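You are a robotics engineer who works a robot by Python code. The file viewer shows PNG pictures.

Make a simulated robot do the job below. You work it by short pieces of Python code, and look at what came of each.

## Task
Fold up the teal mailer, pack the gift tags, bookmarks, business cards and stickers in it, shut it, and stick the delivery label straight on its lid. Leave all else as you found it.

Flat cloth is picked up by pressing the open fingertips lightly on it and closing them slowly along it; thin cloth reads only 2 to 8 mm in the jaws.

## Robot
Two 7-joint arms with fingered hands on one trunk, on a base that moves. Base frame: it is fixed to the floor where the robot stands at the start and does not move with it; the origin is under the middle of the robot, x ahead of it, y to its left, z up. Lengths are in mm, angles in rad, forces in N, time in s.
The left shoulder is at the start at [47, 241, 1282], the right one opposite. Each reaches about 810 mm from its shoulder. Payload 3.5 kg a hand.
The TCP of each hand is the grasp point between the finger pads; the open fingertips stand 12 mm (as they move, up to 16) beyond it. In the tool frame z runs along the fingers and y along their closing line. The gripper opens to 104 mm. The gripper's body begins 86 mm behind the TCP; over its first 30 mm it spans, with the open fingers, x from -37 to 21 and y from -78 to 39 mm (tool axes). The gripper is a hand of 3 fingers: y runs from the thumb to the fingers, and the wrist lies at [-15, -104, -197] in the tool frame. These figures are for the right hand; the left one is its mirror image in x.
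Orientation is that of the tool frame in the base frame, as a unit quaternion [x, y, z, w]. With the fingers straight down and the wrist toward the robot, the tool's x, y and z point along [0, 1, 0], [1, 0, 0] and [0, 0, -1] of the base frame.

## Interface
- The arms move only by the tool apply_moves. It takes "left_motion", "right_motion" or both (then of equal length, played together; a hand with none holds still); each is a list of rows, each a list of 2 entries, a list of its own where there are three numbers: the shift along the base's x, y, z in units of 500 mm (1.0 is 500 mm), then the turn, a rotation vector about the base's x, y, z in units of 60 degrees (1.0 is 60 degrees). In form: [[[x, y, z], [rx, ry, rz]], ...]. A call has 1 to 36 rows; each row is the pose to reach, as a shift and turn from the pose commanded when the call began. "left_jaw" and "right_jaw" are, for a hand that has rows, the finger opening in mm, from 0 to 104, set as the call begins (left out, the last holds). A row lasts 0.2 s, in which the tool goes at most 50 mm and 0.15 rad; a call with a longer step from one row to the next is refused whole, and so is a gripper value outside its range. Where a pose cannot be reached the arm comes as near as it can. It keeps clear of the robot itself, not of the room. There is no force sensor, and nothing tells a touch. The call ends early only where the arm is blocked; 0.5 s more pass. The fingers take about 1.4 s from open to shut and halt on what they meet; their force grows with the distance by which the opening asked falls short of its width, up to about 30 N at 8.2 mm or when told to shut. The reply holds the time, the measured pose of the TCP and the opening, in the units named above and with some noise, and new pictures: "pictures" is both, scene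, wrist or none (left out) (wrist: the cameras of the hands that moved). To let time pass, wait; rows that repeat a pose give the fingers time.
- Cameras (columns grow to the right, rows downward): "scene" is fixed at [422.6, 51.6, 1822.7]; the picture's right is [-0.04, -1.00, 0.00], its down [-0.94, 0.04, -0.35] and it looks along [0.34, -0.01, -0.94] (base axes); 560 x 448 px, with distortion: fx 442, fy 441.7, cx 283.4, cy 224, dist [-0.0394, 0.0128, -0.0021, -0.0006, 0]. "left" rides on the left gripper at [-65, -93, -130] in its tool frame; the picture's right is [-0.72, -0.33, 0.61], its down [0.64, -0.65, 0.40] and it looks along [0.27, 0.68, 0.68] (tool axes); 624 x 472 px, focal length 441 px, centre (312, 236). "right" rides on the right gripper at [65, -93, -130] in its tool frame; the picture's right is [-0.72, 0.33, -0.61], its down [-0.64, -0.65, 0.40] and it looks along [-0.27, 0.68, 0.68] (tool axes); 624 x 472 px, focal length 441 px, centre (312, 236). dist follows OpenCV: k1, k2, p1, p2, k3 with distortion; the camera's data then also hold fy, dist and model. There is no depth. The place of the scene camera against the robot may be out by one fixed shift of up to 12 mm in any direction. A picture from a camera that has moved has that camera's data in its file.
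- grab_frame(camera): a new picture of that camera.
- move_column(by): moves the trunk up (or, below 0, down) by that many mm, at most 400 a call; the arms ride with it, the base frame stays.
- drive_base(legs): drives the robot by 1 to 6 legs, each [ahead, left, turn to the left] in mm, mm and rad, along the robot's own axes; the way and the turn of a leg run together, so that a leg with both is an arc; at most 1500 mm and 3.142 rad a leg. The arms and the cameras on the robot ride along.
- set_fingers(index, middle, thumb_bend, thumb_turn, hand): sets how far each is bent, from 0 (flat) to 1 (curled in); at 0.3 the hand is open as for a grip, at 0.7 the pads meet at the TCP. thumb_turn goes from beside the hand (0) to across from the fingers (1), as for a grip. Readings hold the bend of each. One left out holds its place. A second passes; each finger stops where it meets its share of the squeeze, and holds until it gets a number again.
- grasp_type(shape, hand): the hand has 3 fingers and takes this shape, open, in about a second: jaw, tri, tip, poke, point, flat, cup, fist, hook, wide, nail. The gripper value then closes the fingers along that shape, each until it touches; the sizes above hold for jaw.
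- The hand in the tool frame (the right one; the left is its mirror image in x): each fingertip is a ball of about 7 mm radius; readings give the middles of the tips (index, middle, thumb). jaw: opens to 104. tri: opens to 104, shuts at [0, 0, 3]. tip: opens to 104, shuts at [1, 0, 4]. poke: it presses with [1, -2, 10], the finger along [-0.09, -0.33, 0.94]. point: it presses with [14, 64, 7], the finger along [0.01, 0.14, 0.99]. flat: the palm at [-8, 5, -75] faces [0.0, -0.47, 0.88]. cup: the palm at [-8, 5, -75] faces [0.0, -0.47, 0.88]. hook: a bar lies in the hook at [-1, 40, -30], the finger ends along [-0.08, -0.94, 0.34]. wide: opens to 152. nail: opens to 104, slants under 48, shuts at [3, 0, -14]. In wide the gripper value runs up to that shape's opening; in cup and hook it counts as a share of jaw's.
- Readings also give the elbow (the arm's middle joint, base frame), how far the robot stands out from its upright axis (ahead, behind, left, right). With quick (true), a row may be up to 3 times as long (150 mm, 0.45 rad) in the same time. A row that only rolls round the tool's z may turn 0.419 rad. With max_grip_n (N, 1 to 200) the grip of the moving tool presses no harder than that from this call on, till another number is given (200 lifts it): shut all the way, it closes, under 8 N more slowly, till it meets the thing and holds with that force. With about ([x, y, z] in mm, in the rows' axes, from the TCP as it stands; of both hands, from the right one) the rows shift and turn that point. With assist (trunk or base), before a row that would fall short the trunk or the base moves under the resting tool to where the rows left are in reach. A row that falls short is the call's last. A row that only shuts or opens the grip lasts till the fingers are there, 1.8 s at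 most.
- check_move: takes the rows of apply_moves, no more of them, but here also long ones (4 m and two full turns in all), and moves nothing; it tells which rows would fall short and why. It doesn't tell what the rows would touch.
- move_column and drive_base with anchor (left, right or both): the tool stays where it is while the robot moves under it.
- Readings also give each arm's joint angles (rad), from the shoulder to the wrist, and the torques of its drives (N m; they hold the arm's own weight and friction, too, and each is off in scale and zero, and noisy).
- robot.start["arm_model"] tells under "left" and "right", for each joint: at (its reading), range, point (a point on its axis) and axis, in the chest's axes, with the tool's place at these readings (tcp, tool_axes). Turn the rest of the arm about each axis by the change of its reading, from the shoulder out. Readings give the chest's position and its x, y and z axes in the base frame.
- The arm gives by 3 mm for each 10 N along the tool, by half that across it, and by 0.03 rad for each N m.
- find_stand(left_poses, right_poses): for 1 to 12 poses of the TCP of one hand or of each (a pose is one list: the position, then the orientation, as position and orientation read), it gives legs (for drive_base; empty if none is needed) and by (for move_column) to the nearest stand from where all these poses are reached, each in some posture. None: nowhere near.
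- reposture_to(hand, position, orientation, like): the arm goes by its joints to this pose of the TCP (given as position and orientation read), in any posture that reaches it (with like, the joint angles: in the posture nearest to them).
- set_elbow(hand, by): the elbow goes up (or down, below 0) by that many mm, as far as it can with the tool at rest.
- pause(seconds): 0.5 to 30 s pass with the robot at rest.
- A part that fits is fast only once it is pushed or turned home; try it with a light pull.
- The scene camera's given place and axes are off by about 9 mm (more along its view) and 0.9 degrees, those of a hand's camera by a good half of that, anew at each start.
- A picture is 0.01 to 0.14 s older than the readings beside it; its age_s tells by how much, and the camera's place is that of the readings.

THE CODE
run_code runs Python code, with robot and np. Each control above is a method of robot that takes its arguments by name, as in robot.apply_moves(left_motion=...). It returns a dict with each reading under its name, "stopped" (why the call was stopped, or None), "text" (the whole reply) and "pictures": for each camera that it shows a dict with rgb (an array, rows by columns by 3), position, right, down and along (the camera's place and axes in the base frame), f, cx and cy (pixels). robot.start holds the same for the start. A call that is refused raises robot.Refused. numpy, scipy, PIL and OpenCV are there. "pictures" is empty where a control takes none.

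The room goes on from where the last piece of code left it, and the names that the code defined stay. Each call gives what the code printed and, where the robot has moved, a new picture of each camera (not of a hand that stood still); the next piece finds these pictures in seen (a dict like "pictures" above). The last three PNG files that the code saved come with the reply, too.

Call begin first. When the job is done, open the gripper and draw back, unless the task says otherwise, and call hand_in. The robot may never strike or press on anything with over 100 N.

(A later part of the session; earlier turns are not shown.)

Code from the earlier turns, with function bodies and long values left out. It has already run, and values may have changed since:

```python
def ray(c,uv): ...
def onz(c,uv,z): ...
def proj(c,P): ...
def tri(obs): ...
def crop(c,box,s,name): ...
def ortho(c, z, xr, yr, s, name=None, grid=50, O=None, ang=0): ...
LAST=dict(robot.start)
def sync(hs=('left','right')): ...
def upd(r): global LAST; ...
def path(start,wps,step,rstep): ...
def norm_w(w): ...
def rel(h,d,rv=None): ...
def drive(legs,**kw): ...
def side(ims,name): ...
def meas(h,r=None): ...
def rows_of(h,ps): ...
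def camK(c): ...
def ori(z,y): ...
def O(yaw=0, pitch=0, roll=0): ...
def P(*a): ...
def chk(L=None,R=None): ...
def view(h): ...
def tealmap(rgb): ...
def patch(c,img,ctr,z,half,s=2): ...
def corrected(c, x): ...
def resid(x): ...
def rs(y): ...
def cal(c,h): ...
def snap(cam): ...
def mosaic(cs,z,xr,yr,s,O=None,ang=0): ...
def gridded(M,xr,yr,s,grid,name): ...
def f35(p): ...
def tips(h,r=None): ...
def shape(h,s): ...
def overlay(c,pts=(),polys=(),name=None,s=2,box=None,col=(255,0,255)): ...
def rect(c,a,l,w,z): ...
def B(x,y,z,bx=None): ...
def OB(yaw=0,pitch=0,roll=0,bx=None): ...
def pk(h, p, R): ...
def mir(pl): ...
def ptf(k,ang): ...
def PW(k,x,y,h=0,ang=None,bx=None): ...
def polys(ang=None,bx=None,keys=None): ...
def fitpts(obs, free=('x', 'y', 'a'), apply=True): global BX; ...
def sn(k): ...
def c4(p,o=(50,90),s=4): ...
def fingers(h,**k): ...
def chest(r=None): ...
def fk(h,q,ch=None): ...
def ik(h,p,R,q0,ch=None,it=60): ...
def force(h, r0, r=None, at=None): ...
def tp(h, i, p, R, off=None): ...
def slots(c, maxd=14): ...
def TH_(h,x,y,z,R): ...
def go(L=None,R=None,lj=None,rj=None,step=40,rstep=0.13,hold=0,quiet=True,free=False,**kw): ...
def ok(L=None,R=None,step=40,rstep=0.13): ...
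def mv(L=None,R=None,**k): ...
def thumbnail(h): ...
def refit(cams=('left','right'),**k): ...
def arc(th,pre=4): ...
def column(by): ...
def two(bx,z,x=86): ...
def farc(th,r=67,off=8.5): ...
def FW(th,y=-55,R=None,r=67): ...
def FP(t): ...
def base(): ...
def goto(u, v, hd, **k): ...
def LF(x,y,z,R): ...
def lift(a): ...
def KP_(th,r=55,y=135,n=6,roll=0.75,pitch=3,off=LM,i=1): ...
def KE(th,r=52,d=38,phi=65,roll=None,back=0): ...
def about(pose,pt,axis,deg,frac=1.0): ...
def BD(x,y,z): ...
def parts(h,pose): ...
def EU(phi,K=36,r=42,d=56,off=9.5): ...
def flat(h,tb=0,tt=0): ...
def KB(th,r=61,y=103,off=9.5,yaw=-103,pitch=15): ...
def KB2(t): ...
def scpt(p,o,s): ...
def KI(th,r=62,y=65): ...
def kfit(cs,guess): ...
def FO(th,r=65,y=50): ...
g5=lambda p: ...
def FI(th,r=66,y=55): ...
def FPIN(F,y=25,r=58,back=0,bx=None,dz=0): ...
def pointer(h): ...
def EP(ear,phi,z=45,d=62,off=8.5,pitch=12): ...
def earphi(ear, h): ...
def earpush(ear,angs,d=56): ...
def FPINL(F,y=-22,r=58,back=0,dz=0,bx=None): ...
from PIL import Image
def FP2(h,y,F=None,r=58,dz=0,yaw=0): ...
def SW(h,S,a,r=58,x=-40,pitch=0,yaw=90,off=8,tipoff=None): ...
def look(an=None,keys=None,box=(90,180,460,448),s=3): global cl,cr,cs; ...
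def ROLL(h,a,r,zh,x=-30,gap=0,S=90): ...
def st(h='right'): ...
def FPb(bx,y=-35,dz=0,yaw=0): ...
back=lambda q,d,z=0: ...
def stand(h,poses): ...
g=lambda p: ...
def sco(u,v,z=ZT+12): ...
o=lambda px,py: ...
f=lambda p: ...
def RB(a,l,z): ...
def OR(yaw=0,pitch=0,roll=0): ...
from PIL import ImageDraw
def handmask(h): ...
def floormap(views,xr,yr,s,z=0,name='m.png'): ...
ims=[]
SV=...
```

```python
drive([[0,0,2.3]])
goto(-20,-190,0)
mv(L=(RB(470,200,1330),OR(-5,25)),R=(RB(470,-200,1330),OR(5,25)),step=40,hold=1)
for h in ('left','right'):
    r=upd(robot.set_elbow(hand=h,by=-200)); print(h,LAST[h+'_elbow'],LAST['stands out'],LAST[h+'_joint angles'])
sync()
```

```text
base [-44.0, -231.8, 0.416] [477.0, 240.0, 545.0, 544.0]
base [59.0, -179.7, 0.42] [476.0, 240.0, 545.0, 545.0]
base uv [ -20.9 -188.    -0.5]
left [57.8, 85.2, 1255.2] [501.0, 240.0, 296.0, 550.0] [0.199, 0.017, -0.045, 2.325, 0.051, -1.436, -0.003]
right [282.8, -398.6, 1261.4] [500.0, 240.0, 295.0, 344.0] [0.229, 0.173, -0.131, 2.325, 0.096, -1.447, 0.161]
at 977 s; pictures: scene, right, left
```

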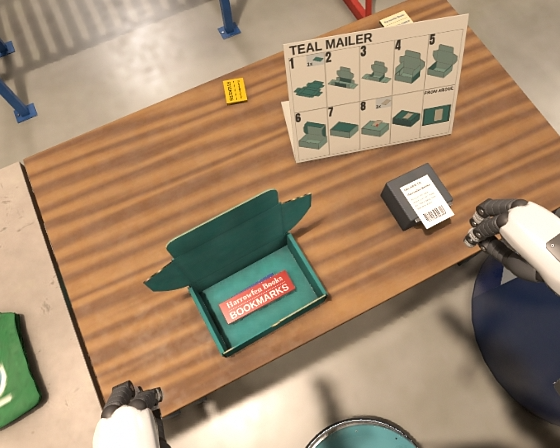

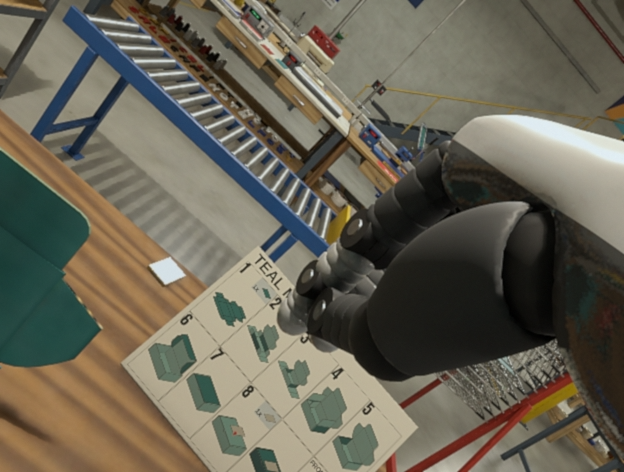

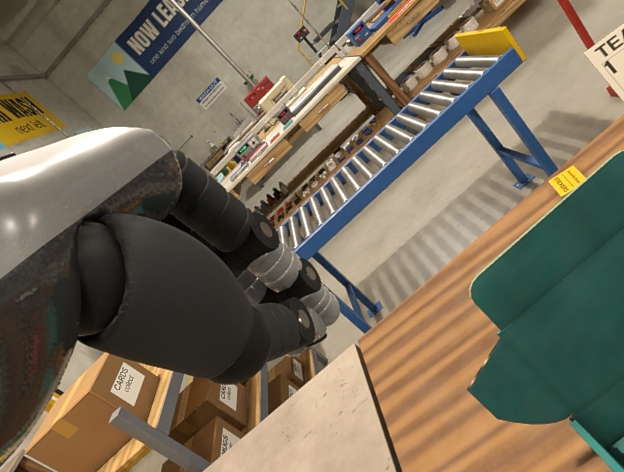

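```python
upd(robot.set_elbow(hand='right',by=-20)); sync(); print(LAST['stands out'])
ims=[]
SV2=[]
for d in (0.75,0.83):
    drive([[0,0,d]]); SV2+=[snap('left'),snap('right')]; ims.append(np.hstack([SV2[-2]['rgb'],SV2[-1]['rgb']]))
Image.fromarray(np.vstack(ims)).save('a.png')
floormap([(c,['left','right'][i%2]) for i,c in enumerate(SV[:4]+SV2)],(-1500,3500),(-1500,4000),0.2)
```

```text
[501.0, 240.0, 295.0, 344.0]
base [60.6, -181.5, 1.166] [501.0, 240.0, 295.0, 344.0]
base [58.3, -178.3, 1.987] [501.0, 240.0, 295.0, 344.0]
at 982 s; pictures: scene, right, left, a.png, m.png
```

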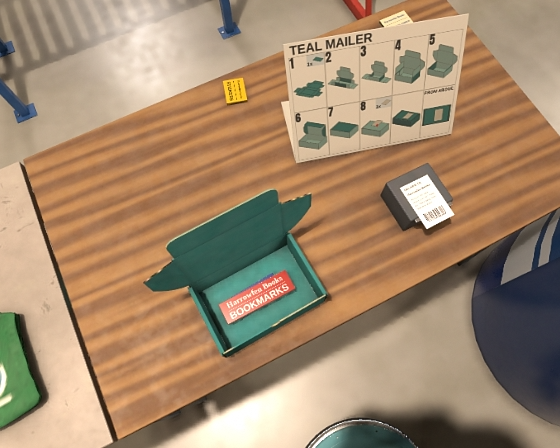

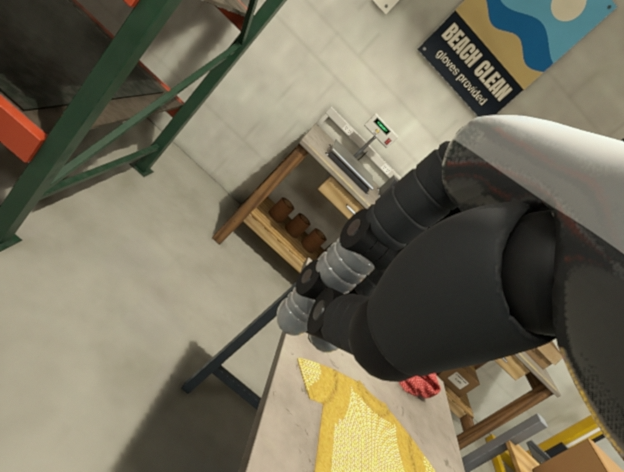

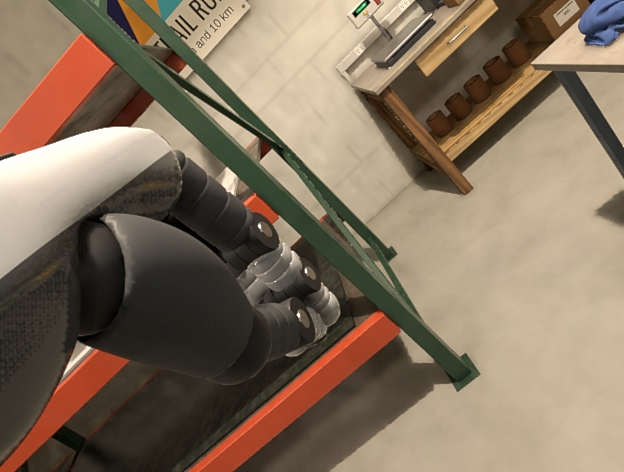

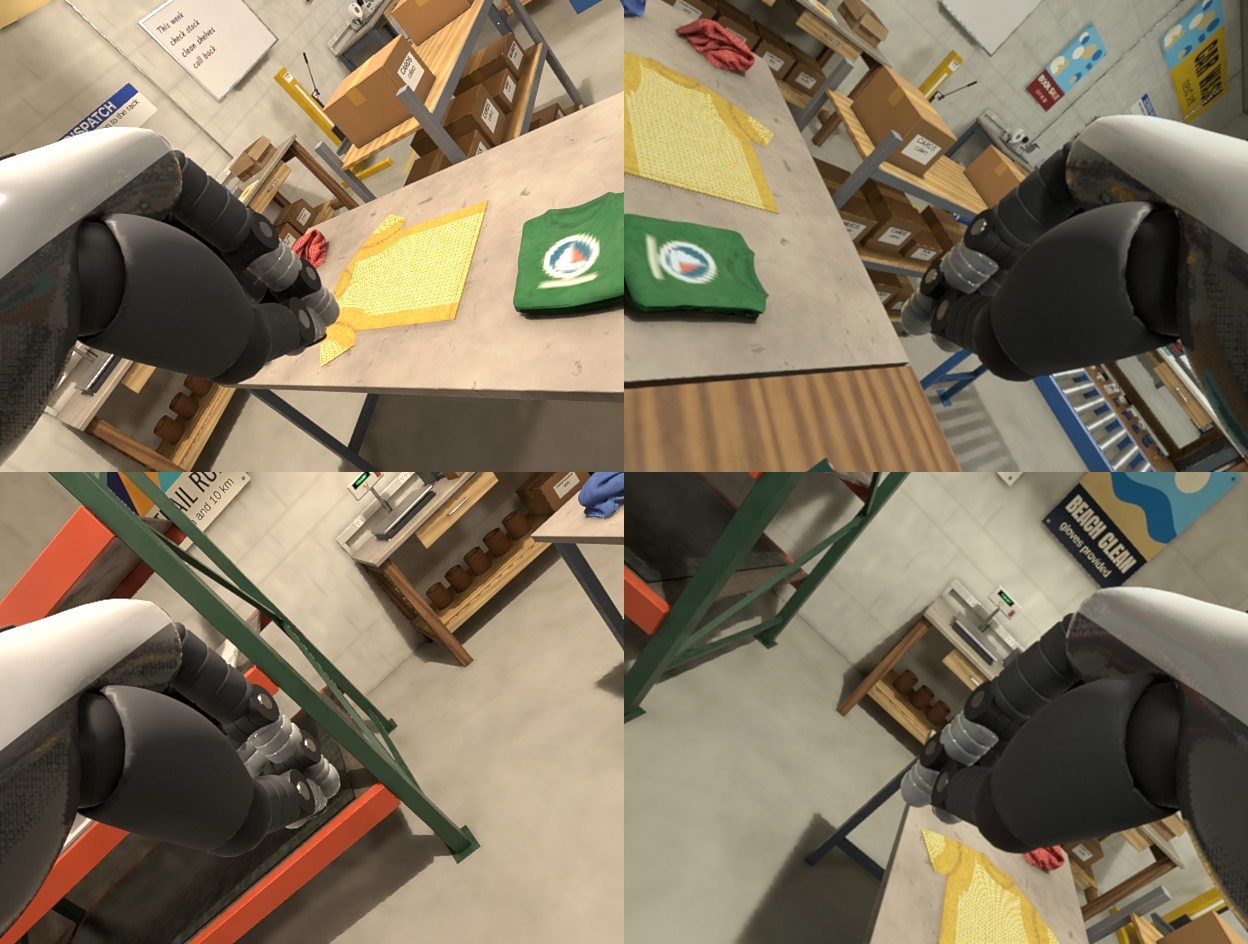

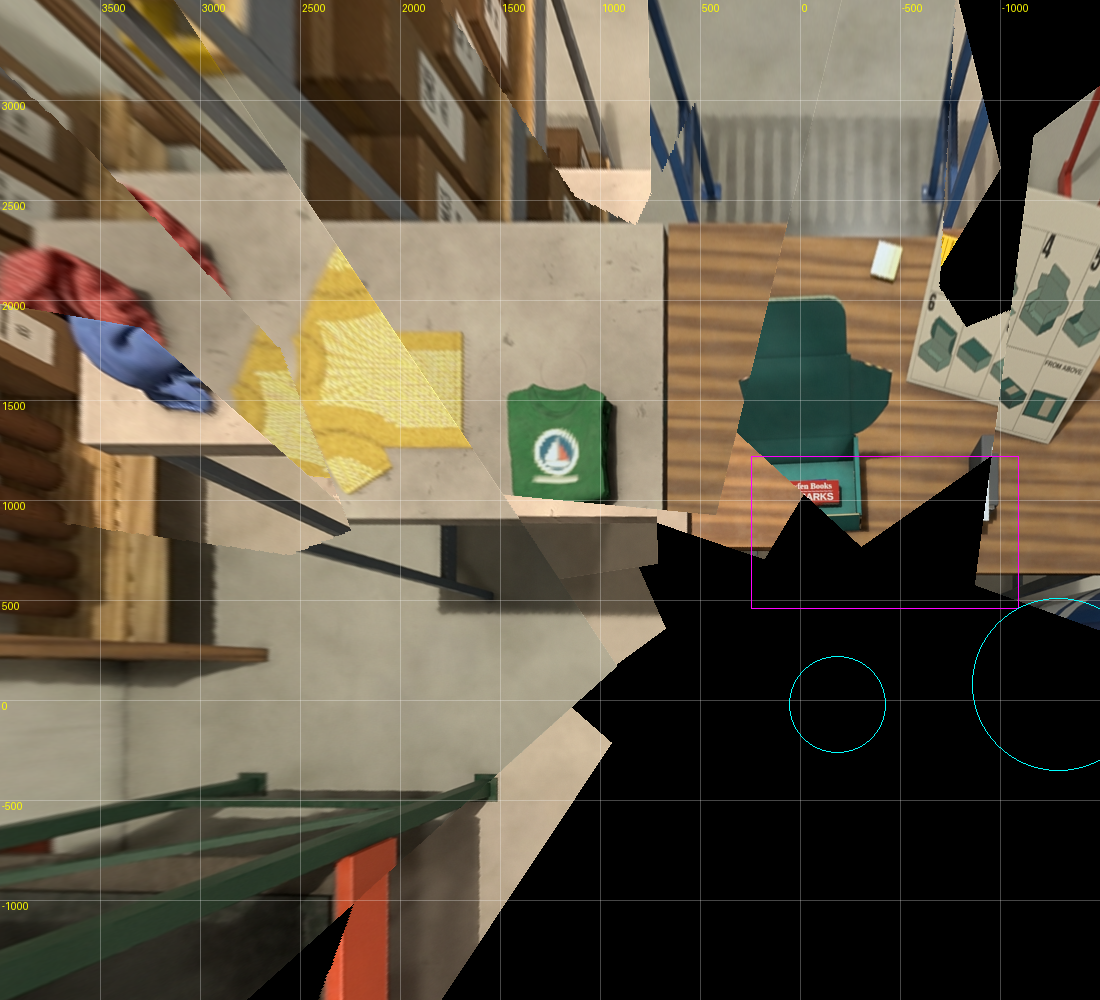

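```python
print(tri([(SV2[0],(404,92)),(SV2[1],(269,138))]))
goto(100,1100,90)
SV3=[snap('left'),snap('right')]
side(SV3,'a.png')
floormap([(c,['left','right'][i%2]) for i,c in enumerate(SV2+SV3)],(-1500,3500),(-1000,4000),0.2)
```

```text
(array([1283.8 ,  872.14, 1056.84]), [2.7, 2.7])
base [-360.8, 1031.9, 1.987] [501.0, 240.0, 295.0, 344.0]
base uv [ 100.  1088.6   89.3]
at 989 s; pictures: scene, right, left, a.png, m.png
```

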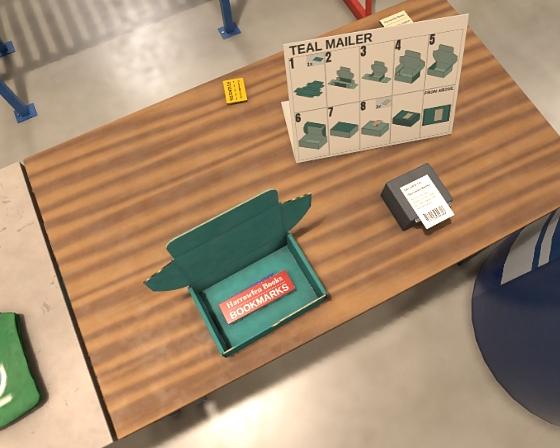

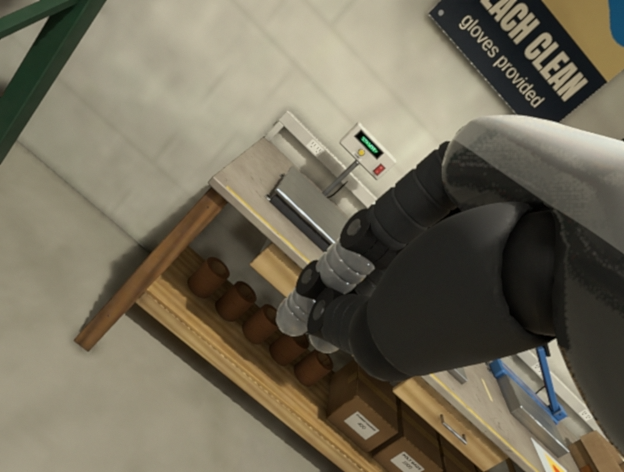

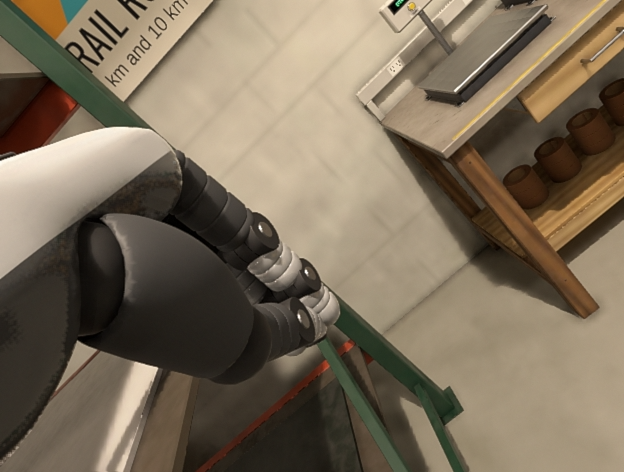

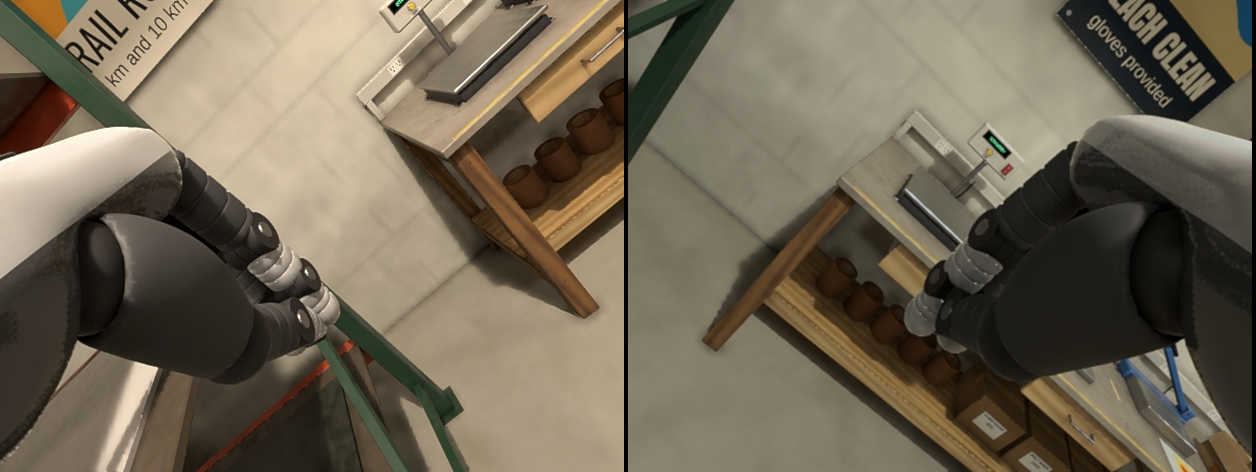

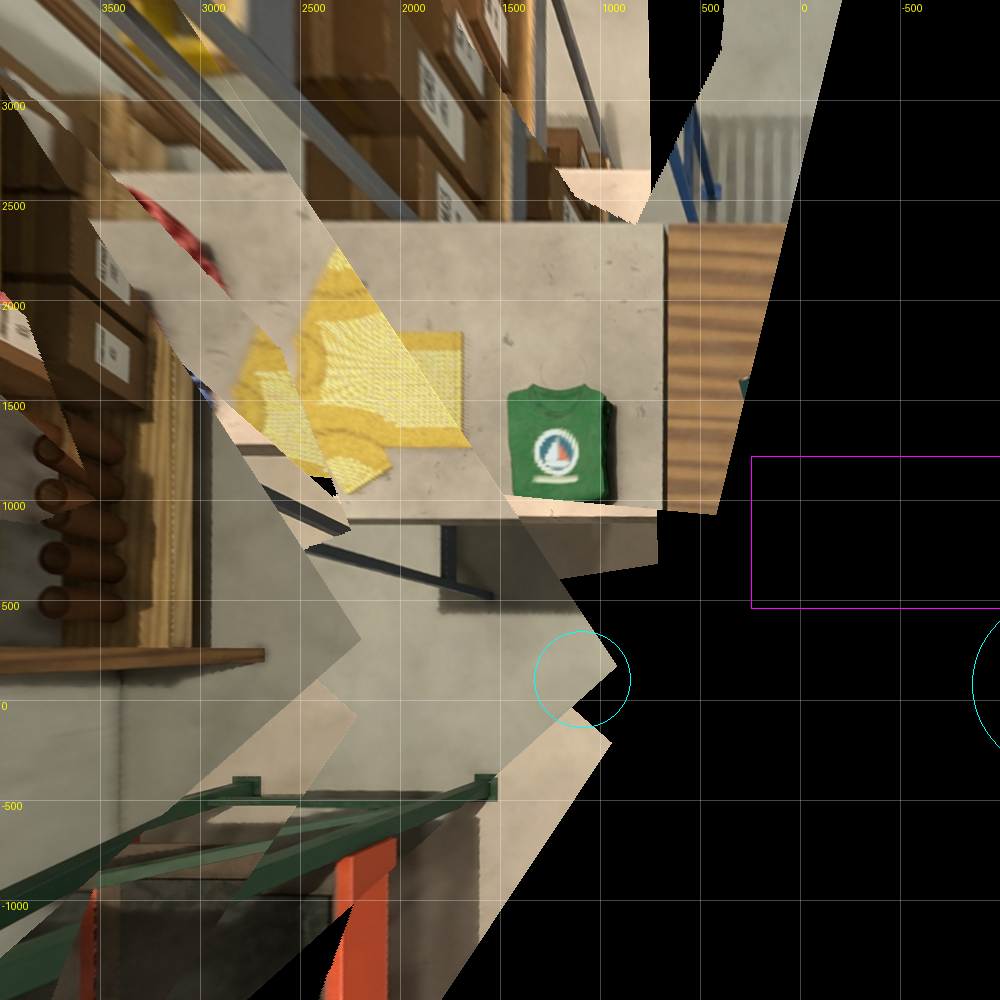

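```python
goto(100,2050,45)
SV3+=[snap('left'),snap('right')]
goto(100,2050,0)
SV3+=[snap('left'),snap('right')]
Image.fromarray(np.vstack([np.hstack([SV3[i]['rgb'],SV3[i+1]['rgb']]) for i in (2,4)])).save('a.png')
floormap([(c,['left','right'][i%2]) for i,c in enumerate(SV3)],(-500,5000),(-1000,4000),0.2)
```

```text
base [-756.6, 1911.0, 1.206] [501.0, 240.0, 295.0, 345.0]
base uv [ 104.8 2052.7   44.6]
base [-762.8, 1905.1, 0.424] [501.0, 240.0, 295.0, 344.0]
base uv [  96.7 2049.9   -0.2]
at 999 s; pictures: scene, right, left, a.png, m.png
```

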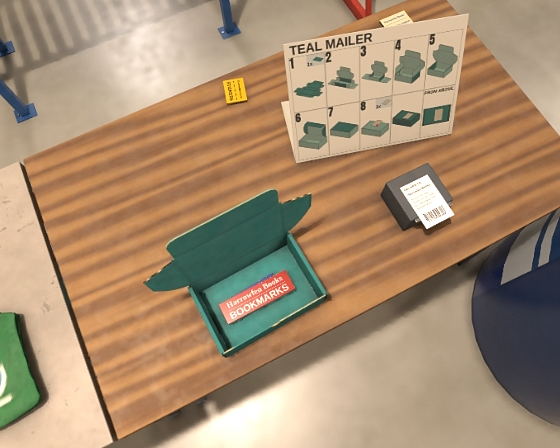

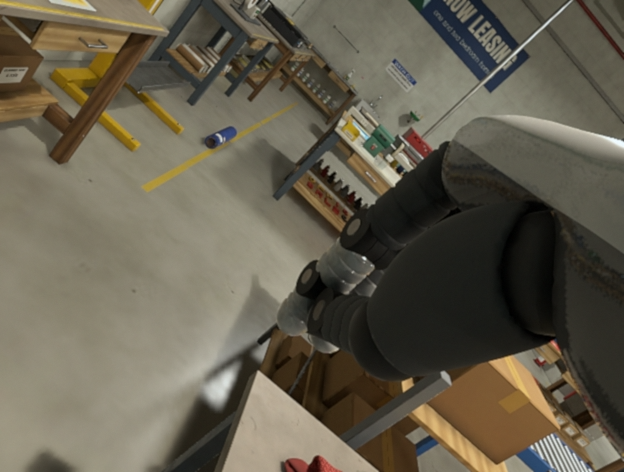

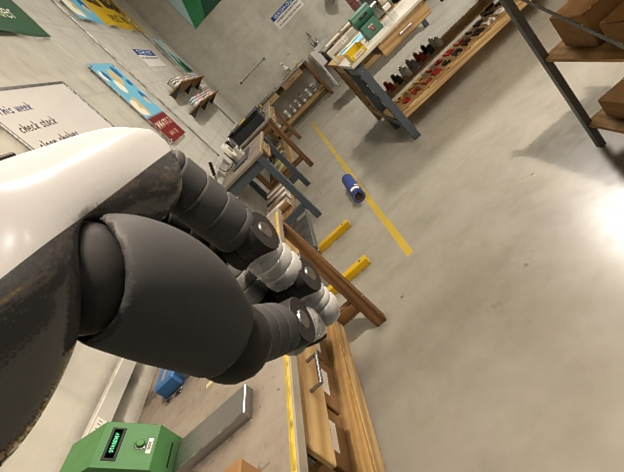

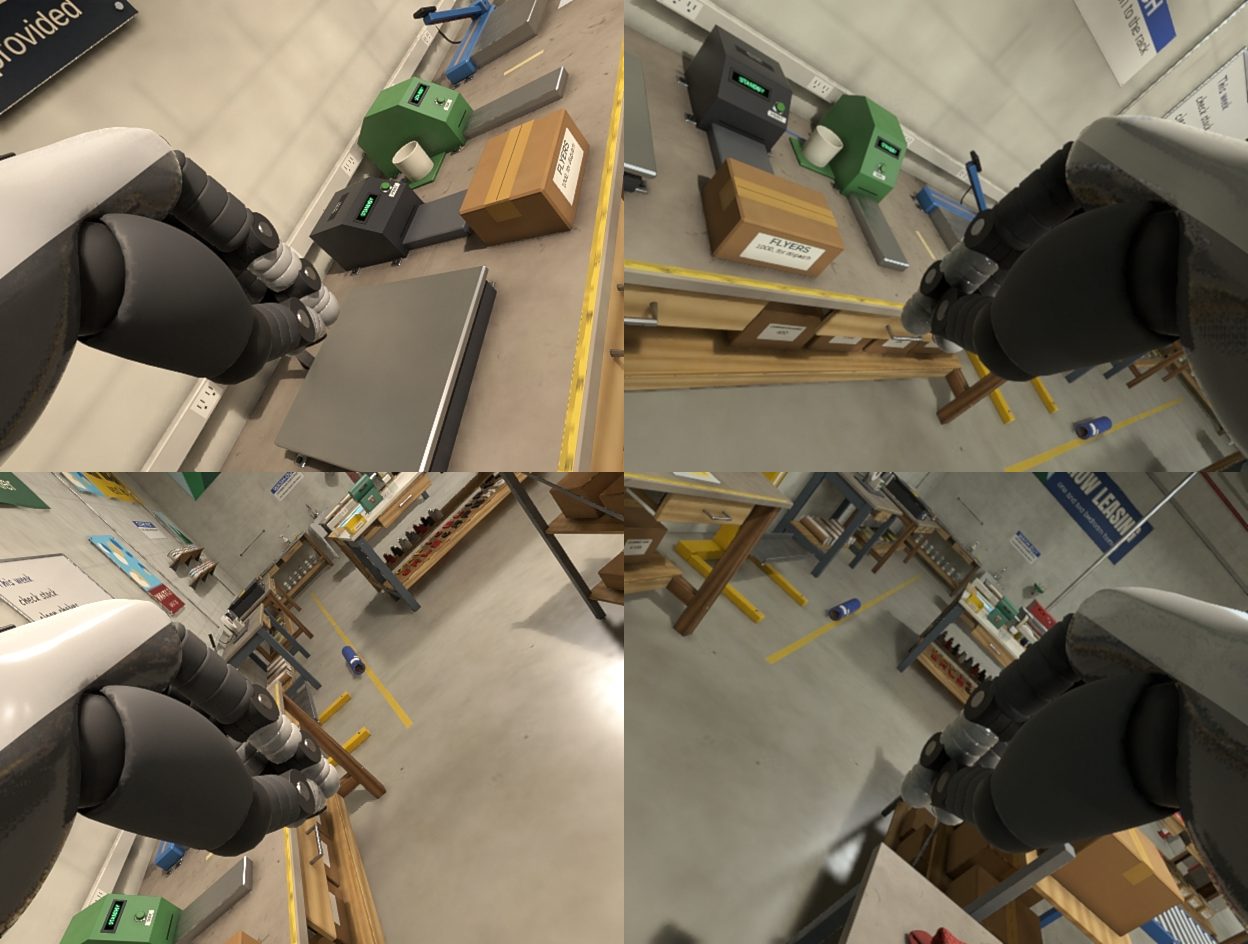

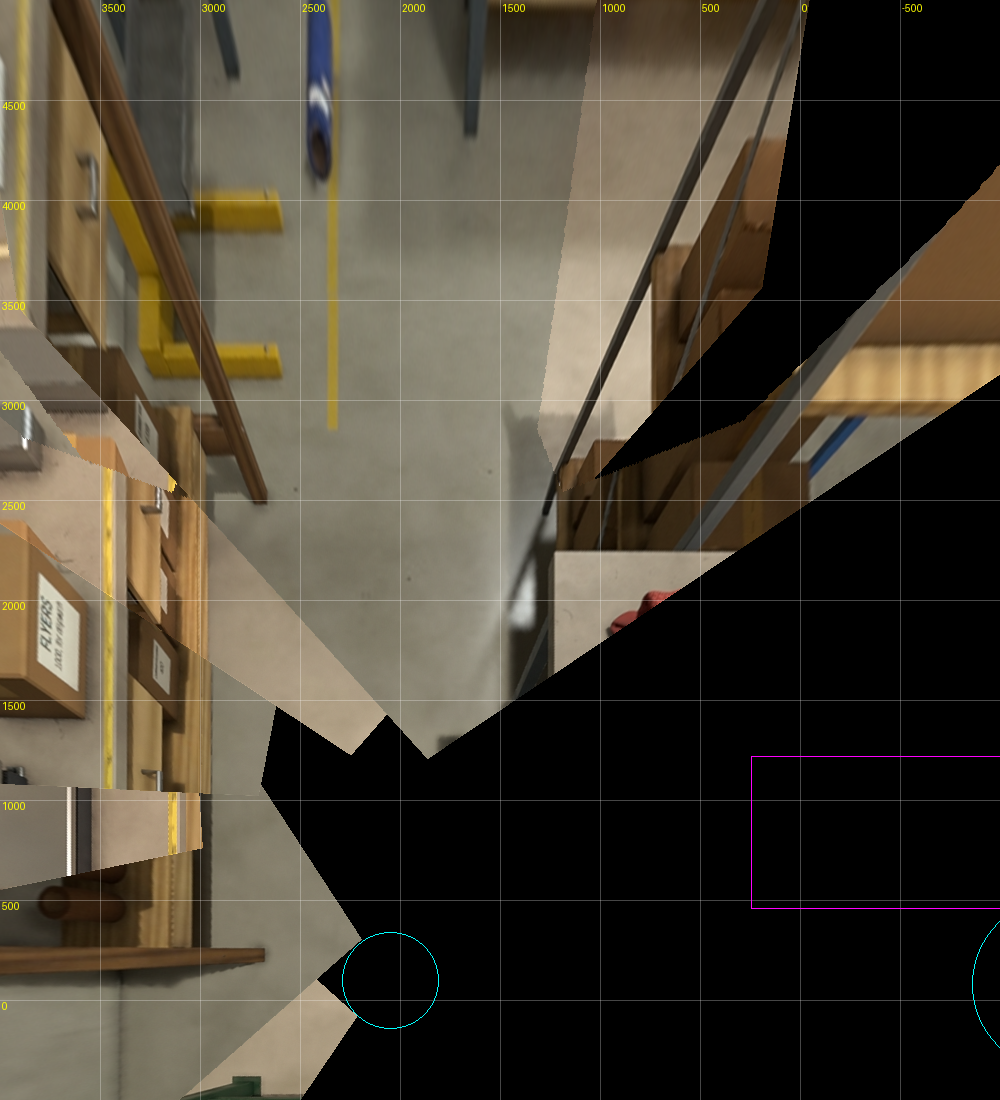

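```python
goto(1500,2060,0)
goto(2900,1950,0)
SV4=[snap('left'),snap('right')]
for hd in (-45,-90):
    b=base(); goto(b[0],b[1],hd); SV4+=[snap('left'),snap('right')]
Image.fromarray(np.vstack([np.hstack([SV4[i]['rgb'],SV4[i+1]['rgb']]) for i in (0,2,4)])).save('a.png')
floormap([(c,['left','right'][i%2]) for i,c in enumerate(SV4)],(0,5000),(-3000,2500),0.2)
```

```text
base [507.9, 2520.0, 0.455] [501.0, 240.0, 295.0, 344.0]
base uv [1508.  2081.9    1.5]
base [1827.2, 2992.2, 0.459] [501.0, 240.0, 296.0, 344.0]
base uv [2904.3 1963.9    1.8]
base [1824.9, 2993.3, -0.357] [501.0, 240.0, 295.0, 344.0]
base uv [2902.7 1965.9  -45. ]
base [1825.0, 2994.5, -1.13] [501.0, 240.0, 296.0, 344.0]
base uv [2903.3 1966.9  -89.3]
at 1018 s; pictures: scene, right, left, a.png, m.png
```

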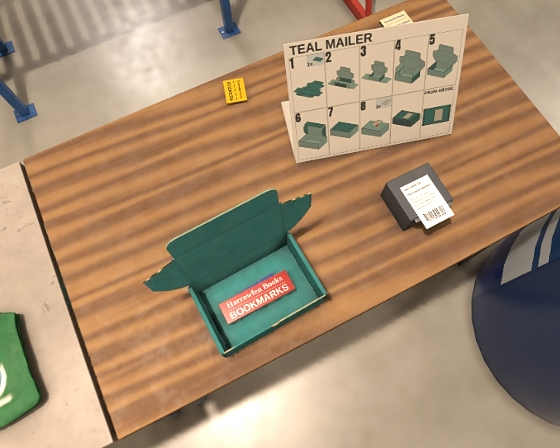

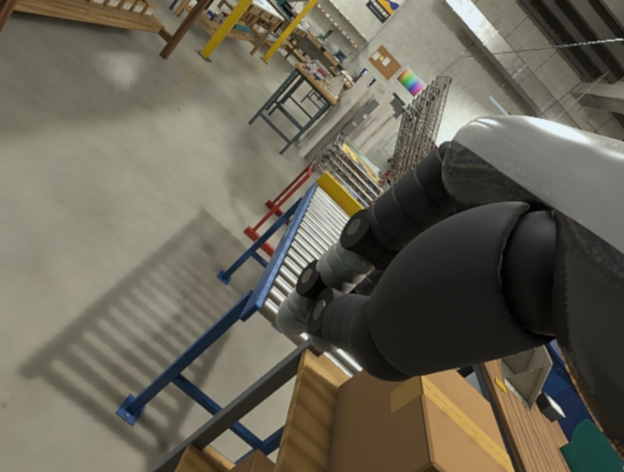

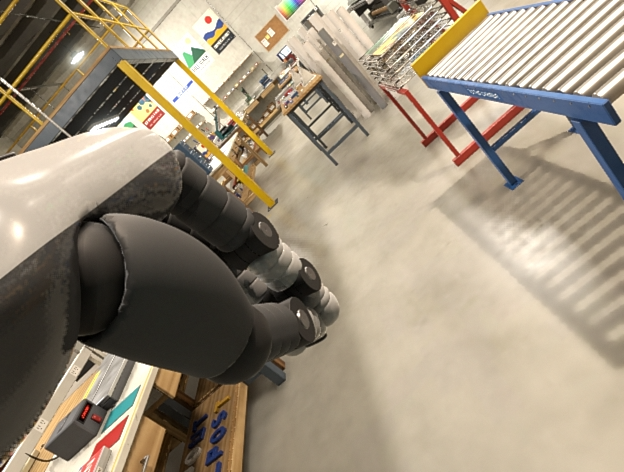

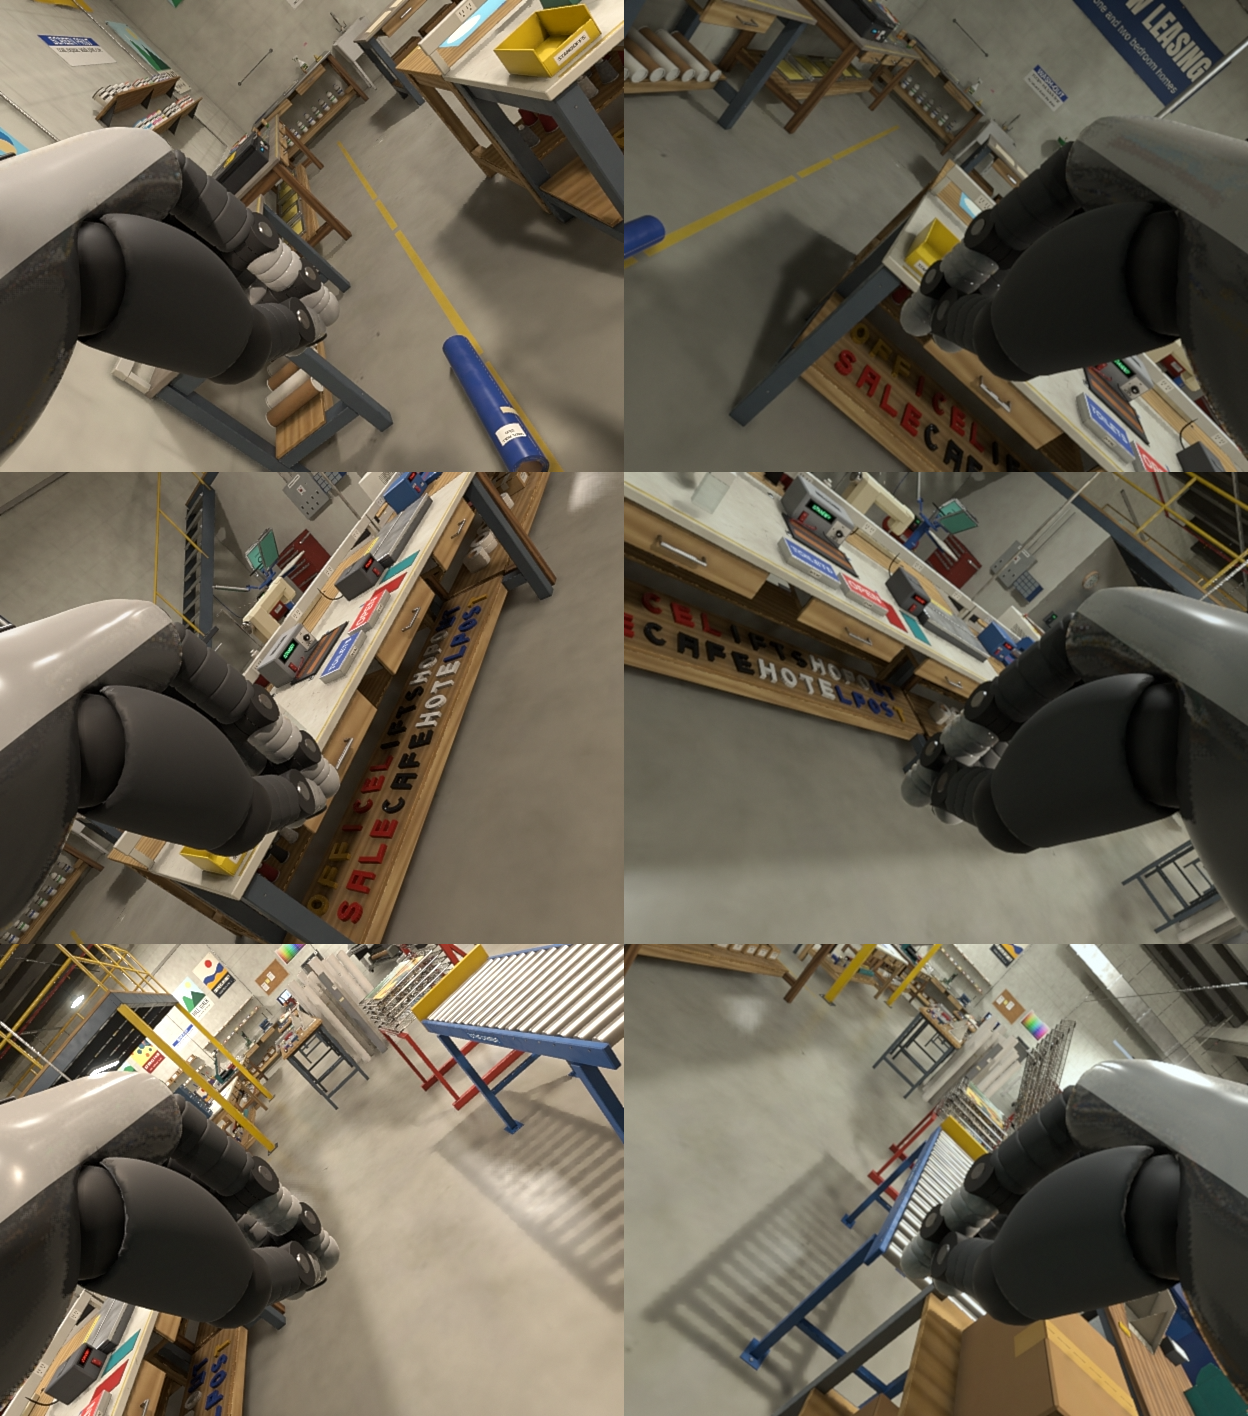

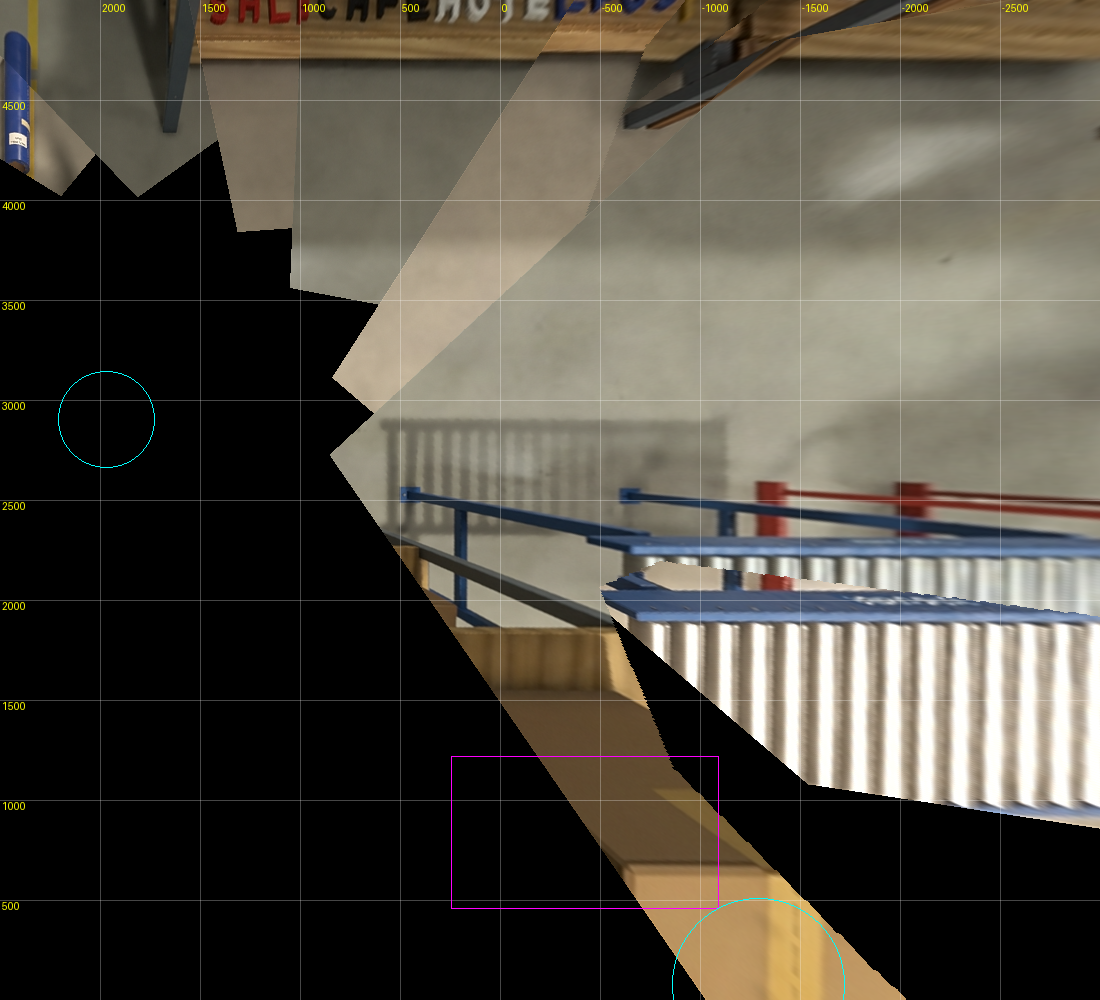

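```python
goto(3200,700,-90)
goto(3200,-650,-90)
SV5=[snap('left'),snap('right')]
side(SV5,'a.png')
floormap([(c,['left','right'][i%2]) for i,c in enumerate(SV4[4:]+SV5)],(0,5000),(-5000,500),0.2)
```

```text
base [2602.6, 1974.4, -1.155] [501.0, 240.0, 296.0, 344.0]
base uv [3187.3  716.1  -90.7]
base [3179.9, 759.4, -1.153] [501.0, 240.0, 295.0, 344.0]
base uv [3208.3 -628.9  -90.6]
at 1032 s; pictures: scene, right, left, a.png, m.png
```

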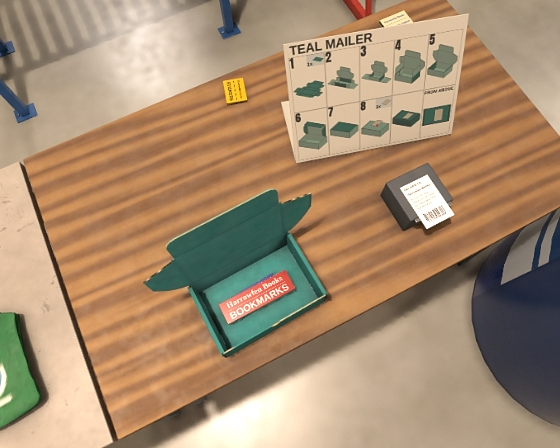

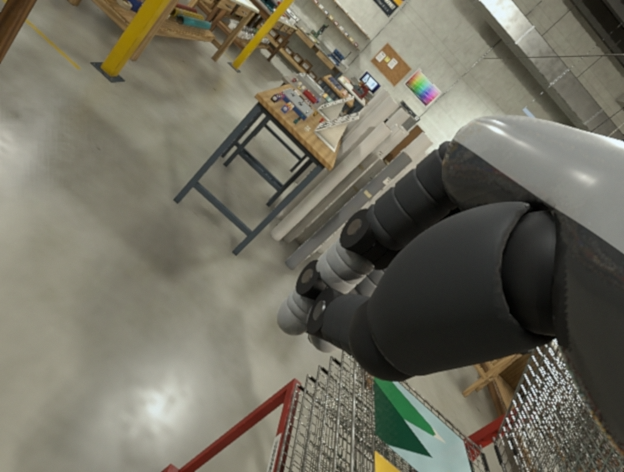

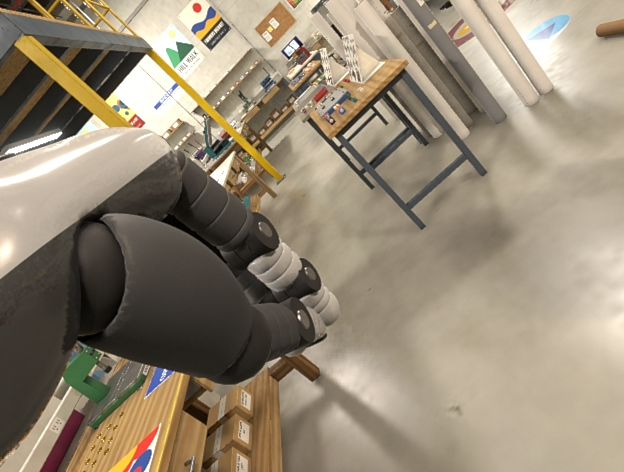

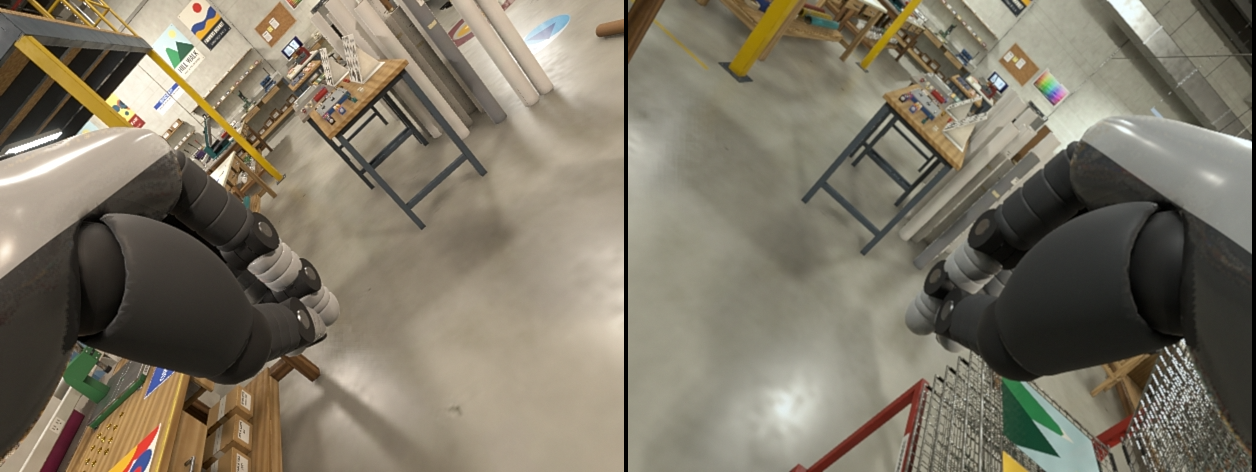

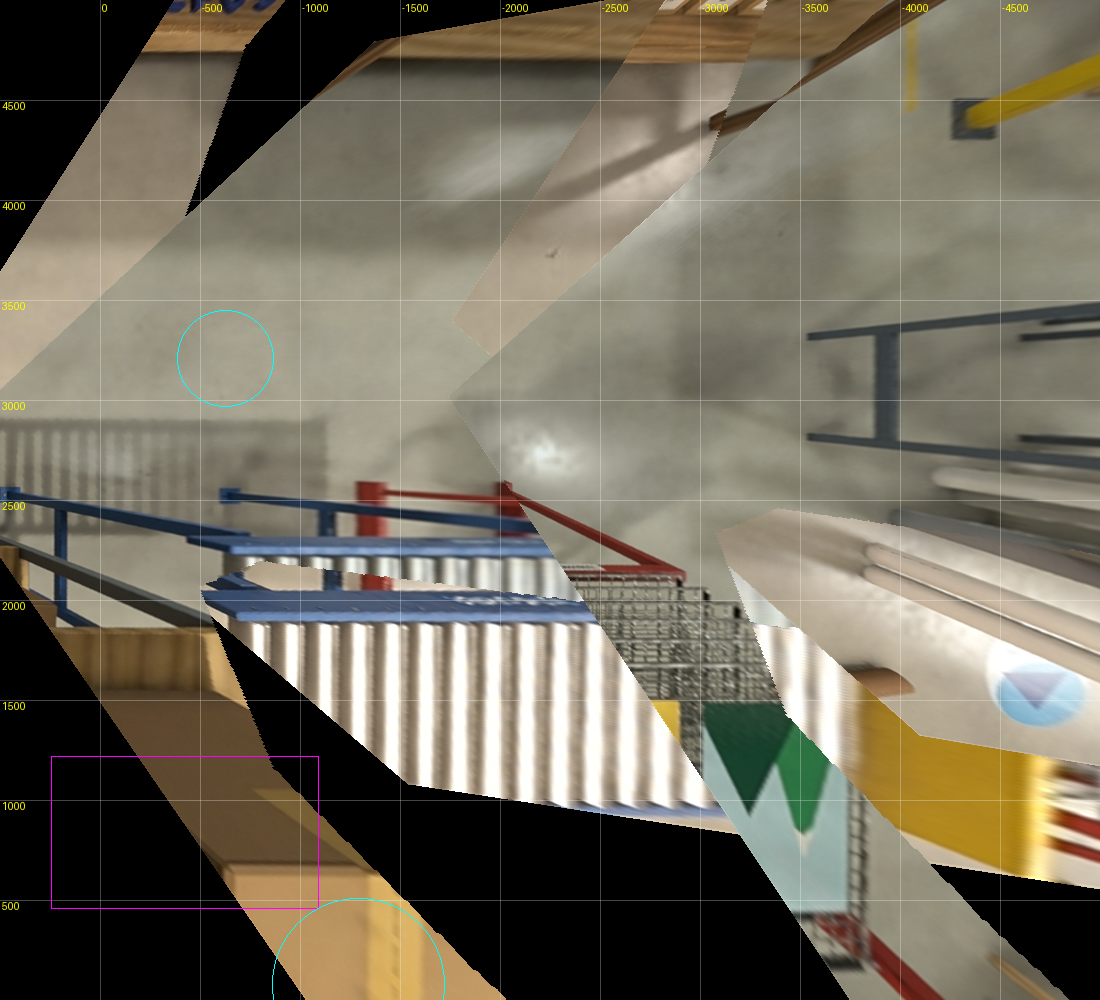

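```python
goto(3200,-2000,-90)
goto(3130,-2750,-135)
SV6=[snap('left'),snap('right')]
b=base(); drive([[0,0,float(np.radians(-180-b[2]))]])
SV6+=[snap('left'),snap('right')]
Image.fromarray(np.vstack([np.hstack([SV6[i]['rgb'],SV6[i+1]['rgb']]) for i in (0,2)])).save('a.png')
floormap([(c,['left','right'][i%2]) for i,c in enumerate(SV6)],(-1000,4000),(-5000,500),0.2)
```

```text
base [3725.4, -470.1, -1.165] [501.0, 240.0, 296.0, 344.0]
base uv [ 3194.2 -1973.9   -91.3]
base [3990.0, -1211.4, -1.951] [501.0, 240.0, 295.0, 345.0]
base uv [ 3127.3 -2758.2  -136.3]
base [3989.3, -1213.8, -2.713] [501.0, 240.0, 295.0, 345.0]
at 1048 s; pictures: scene, right, left, a.png, m.png
```

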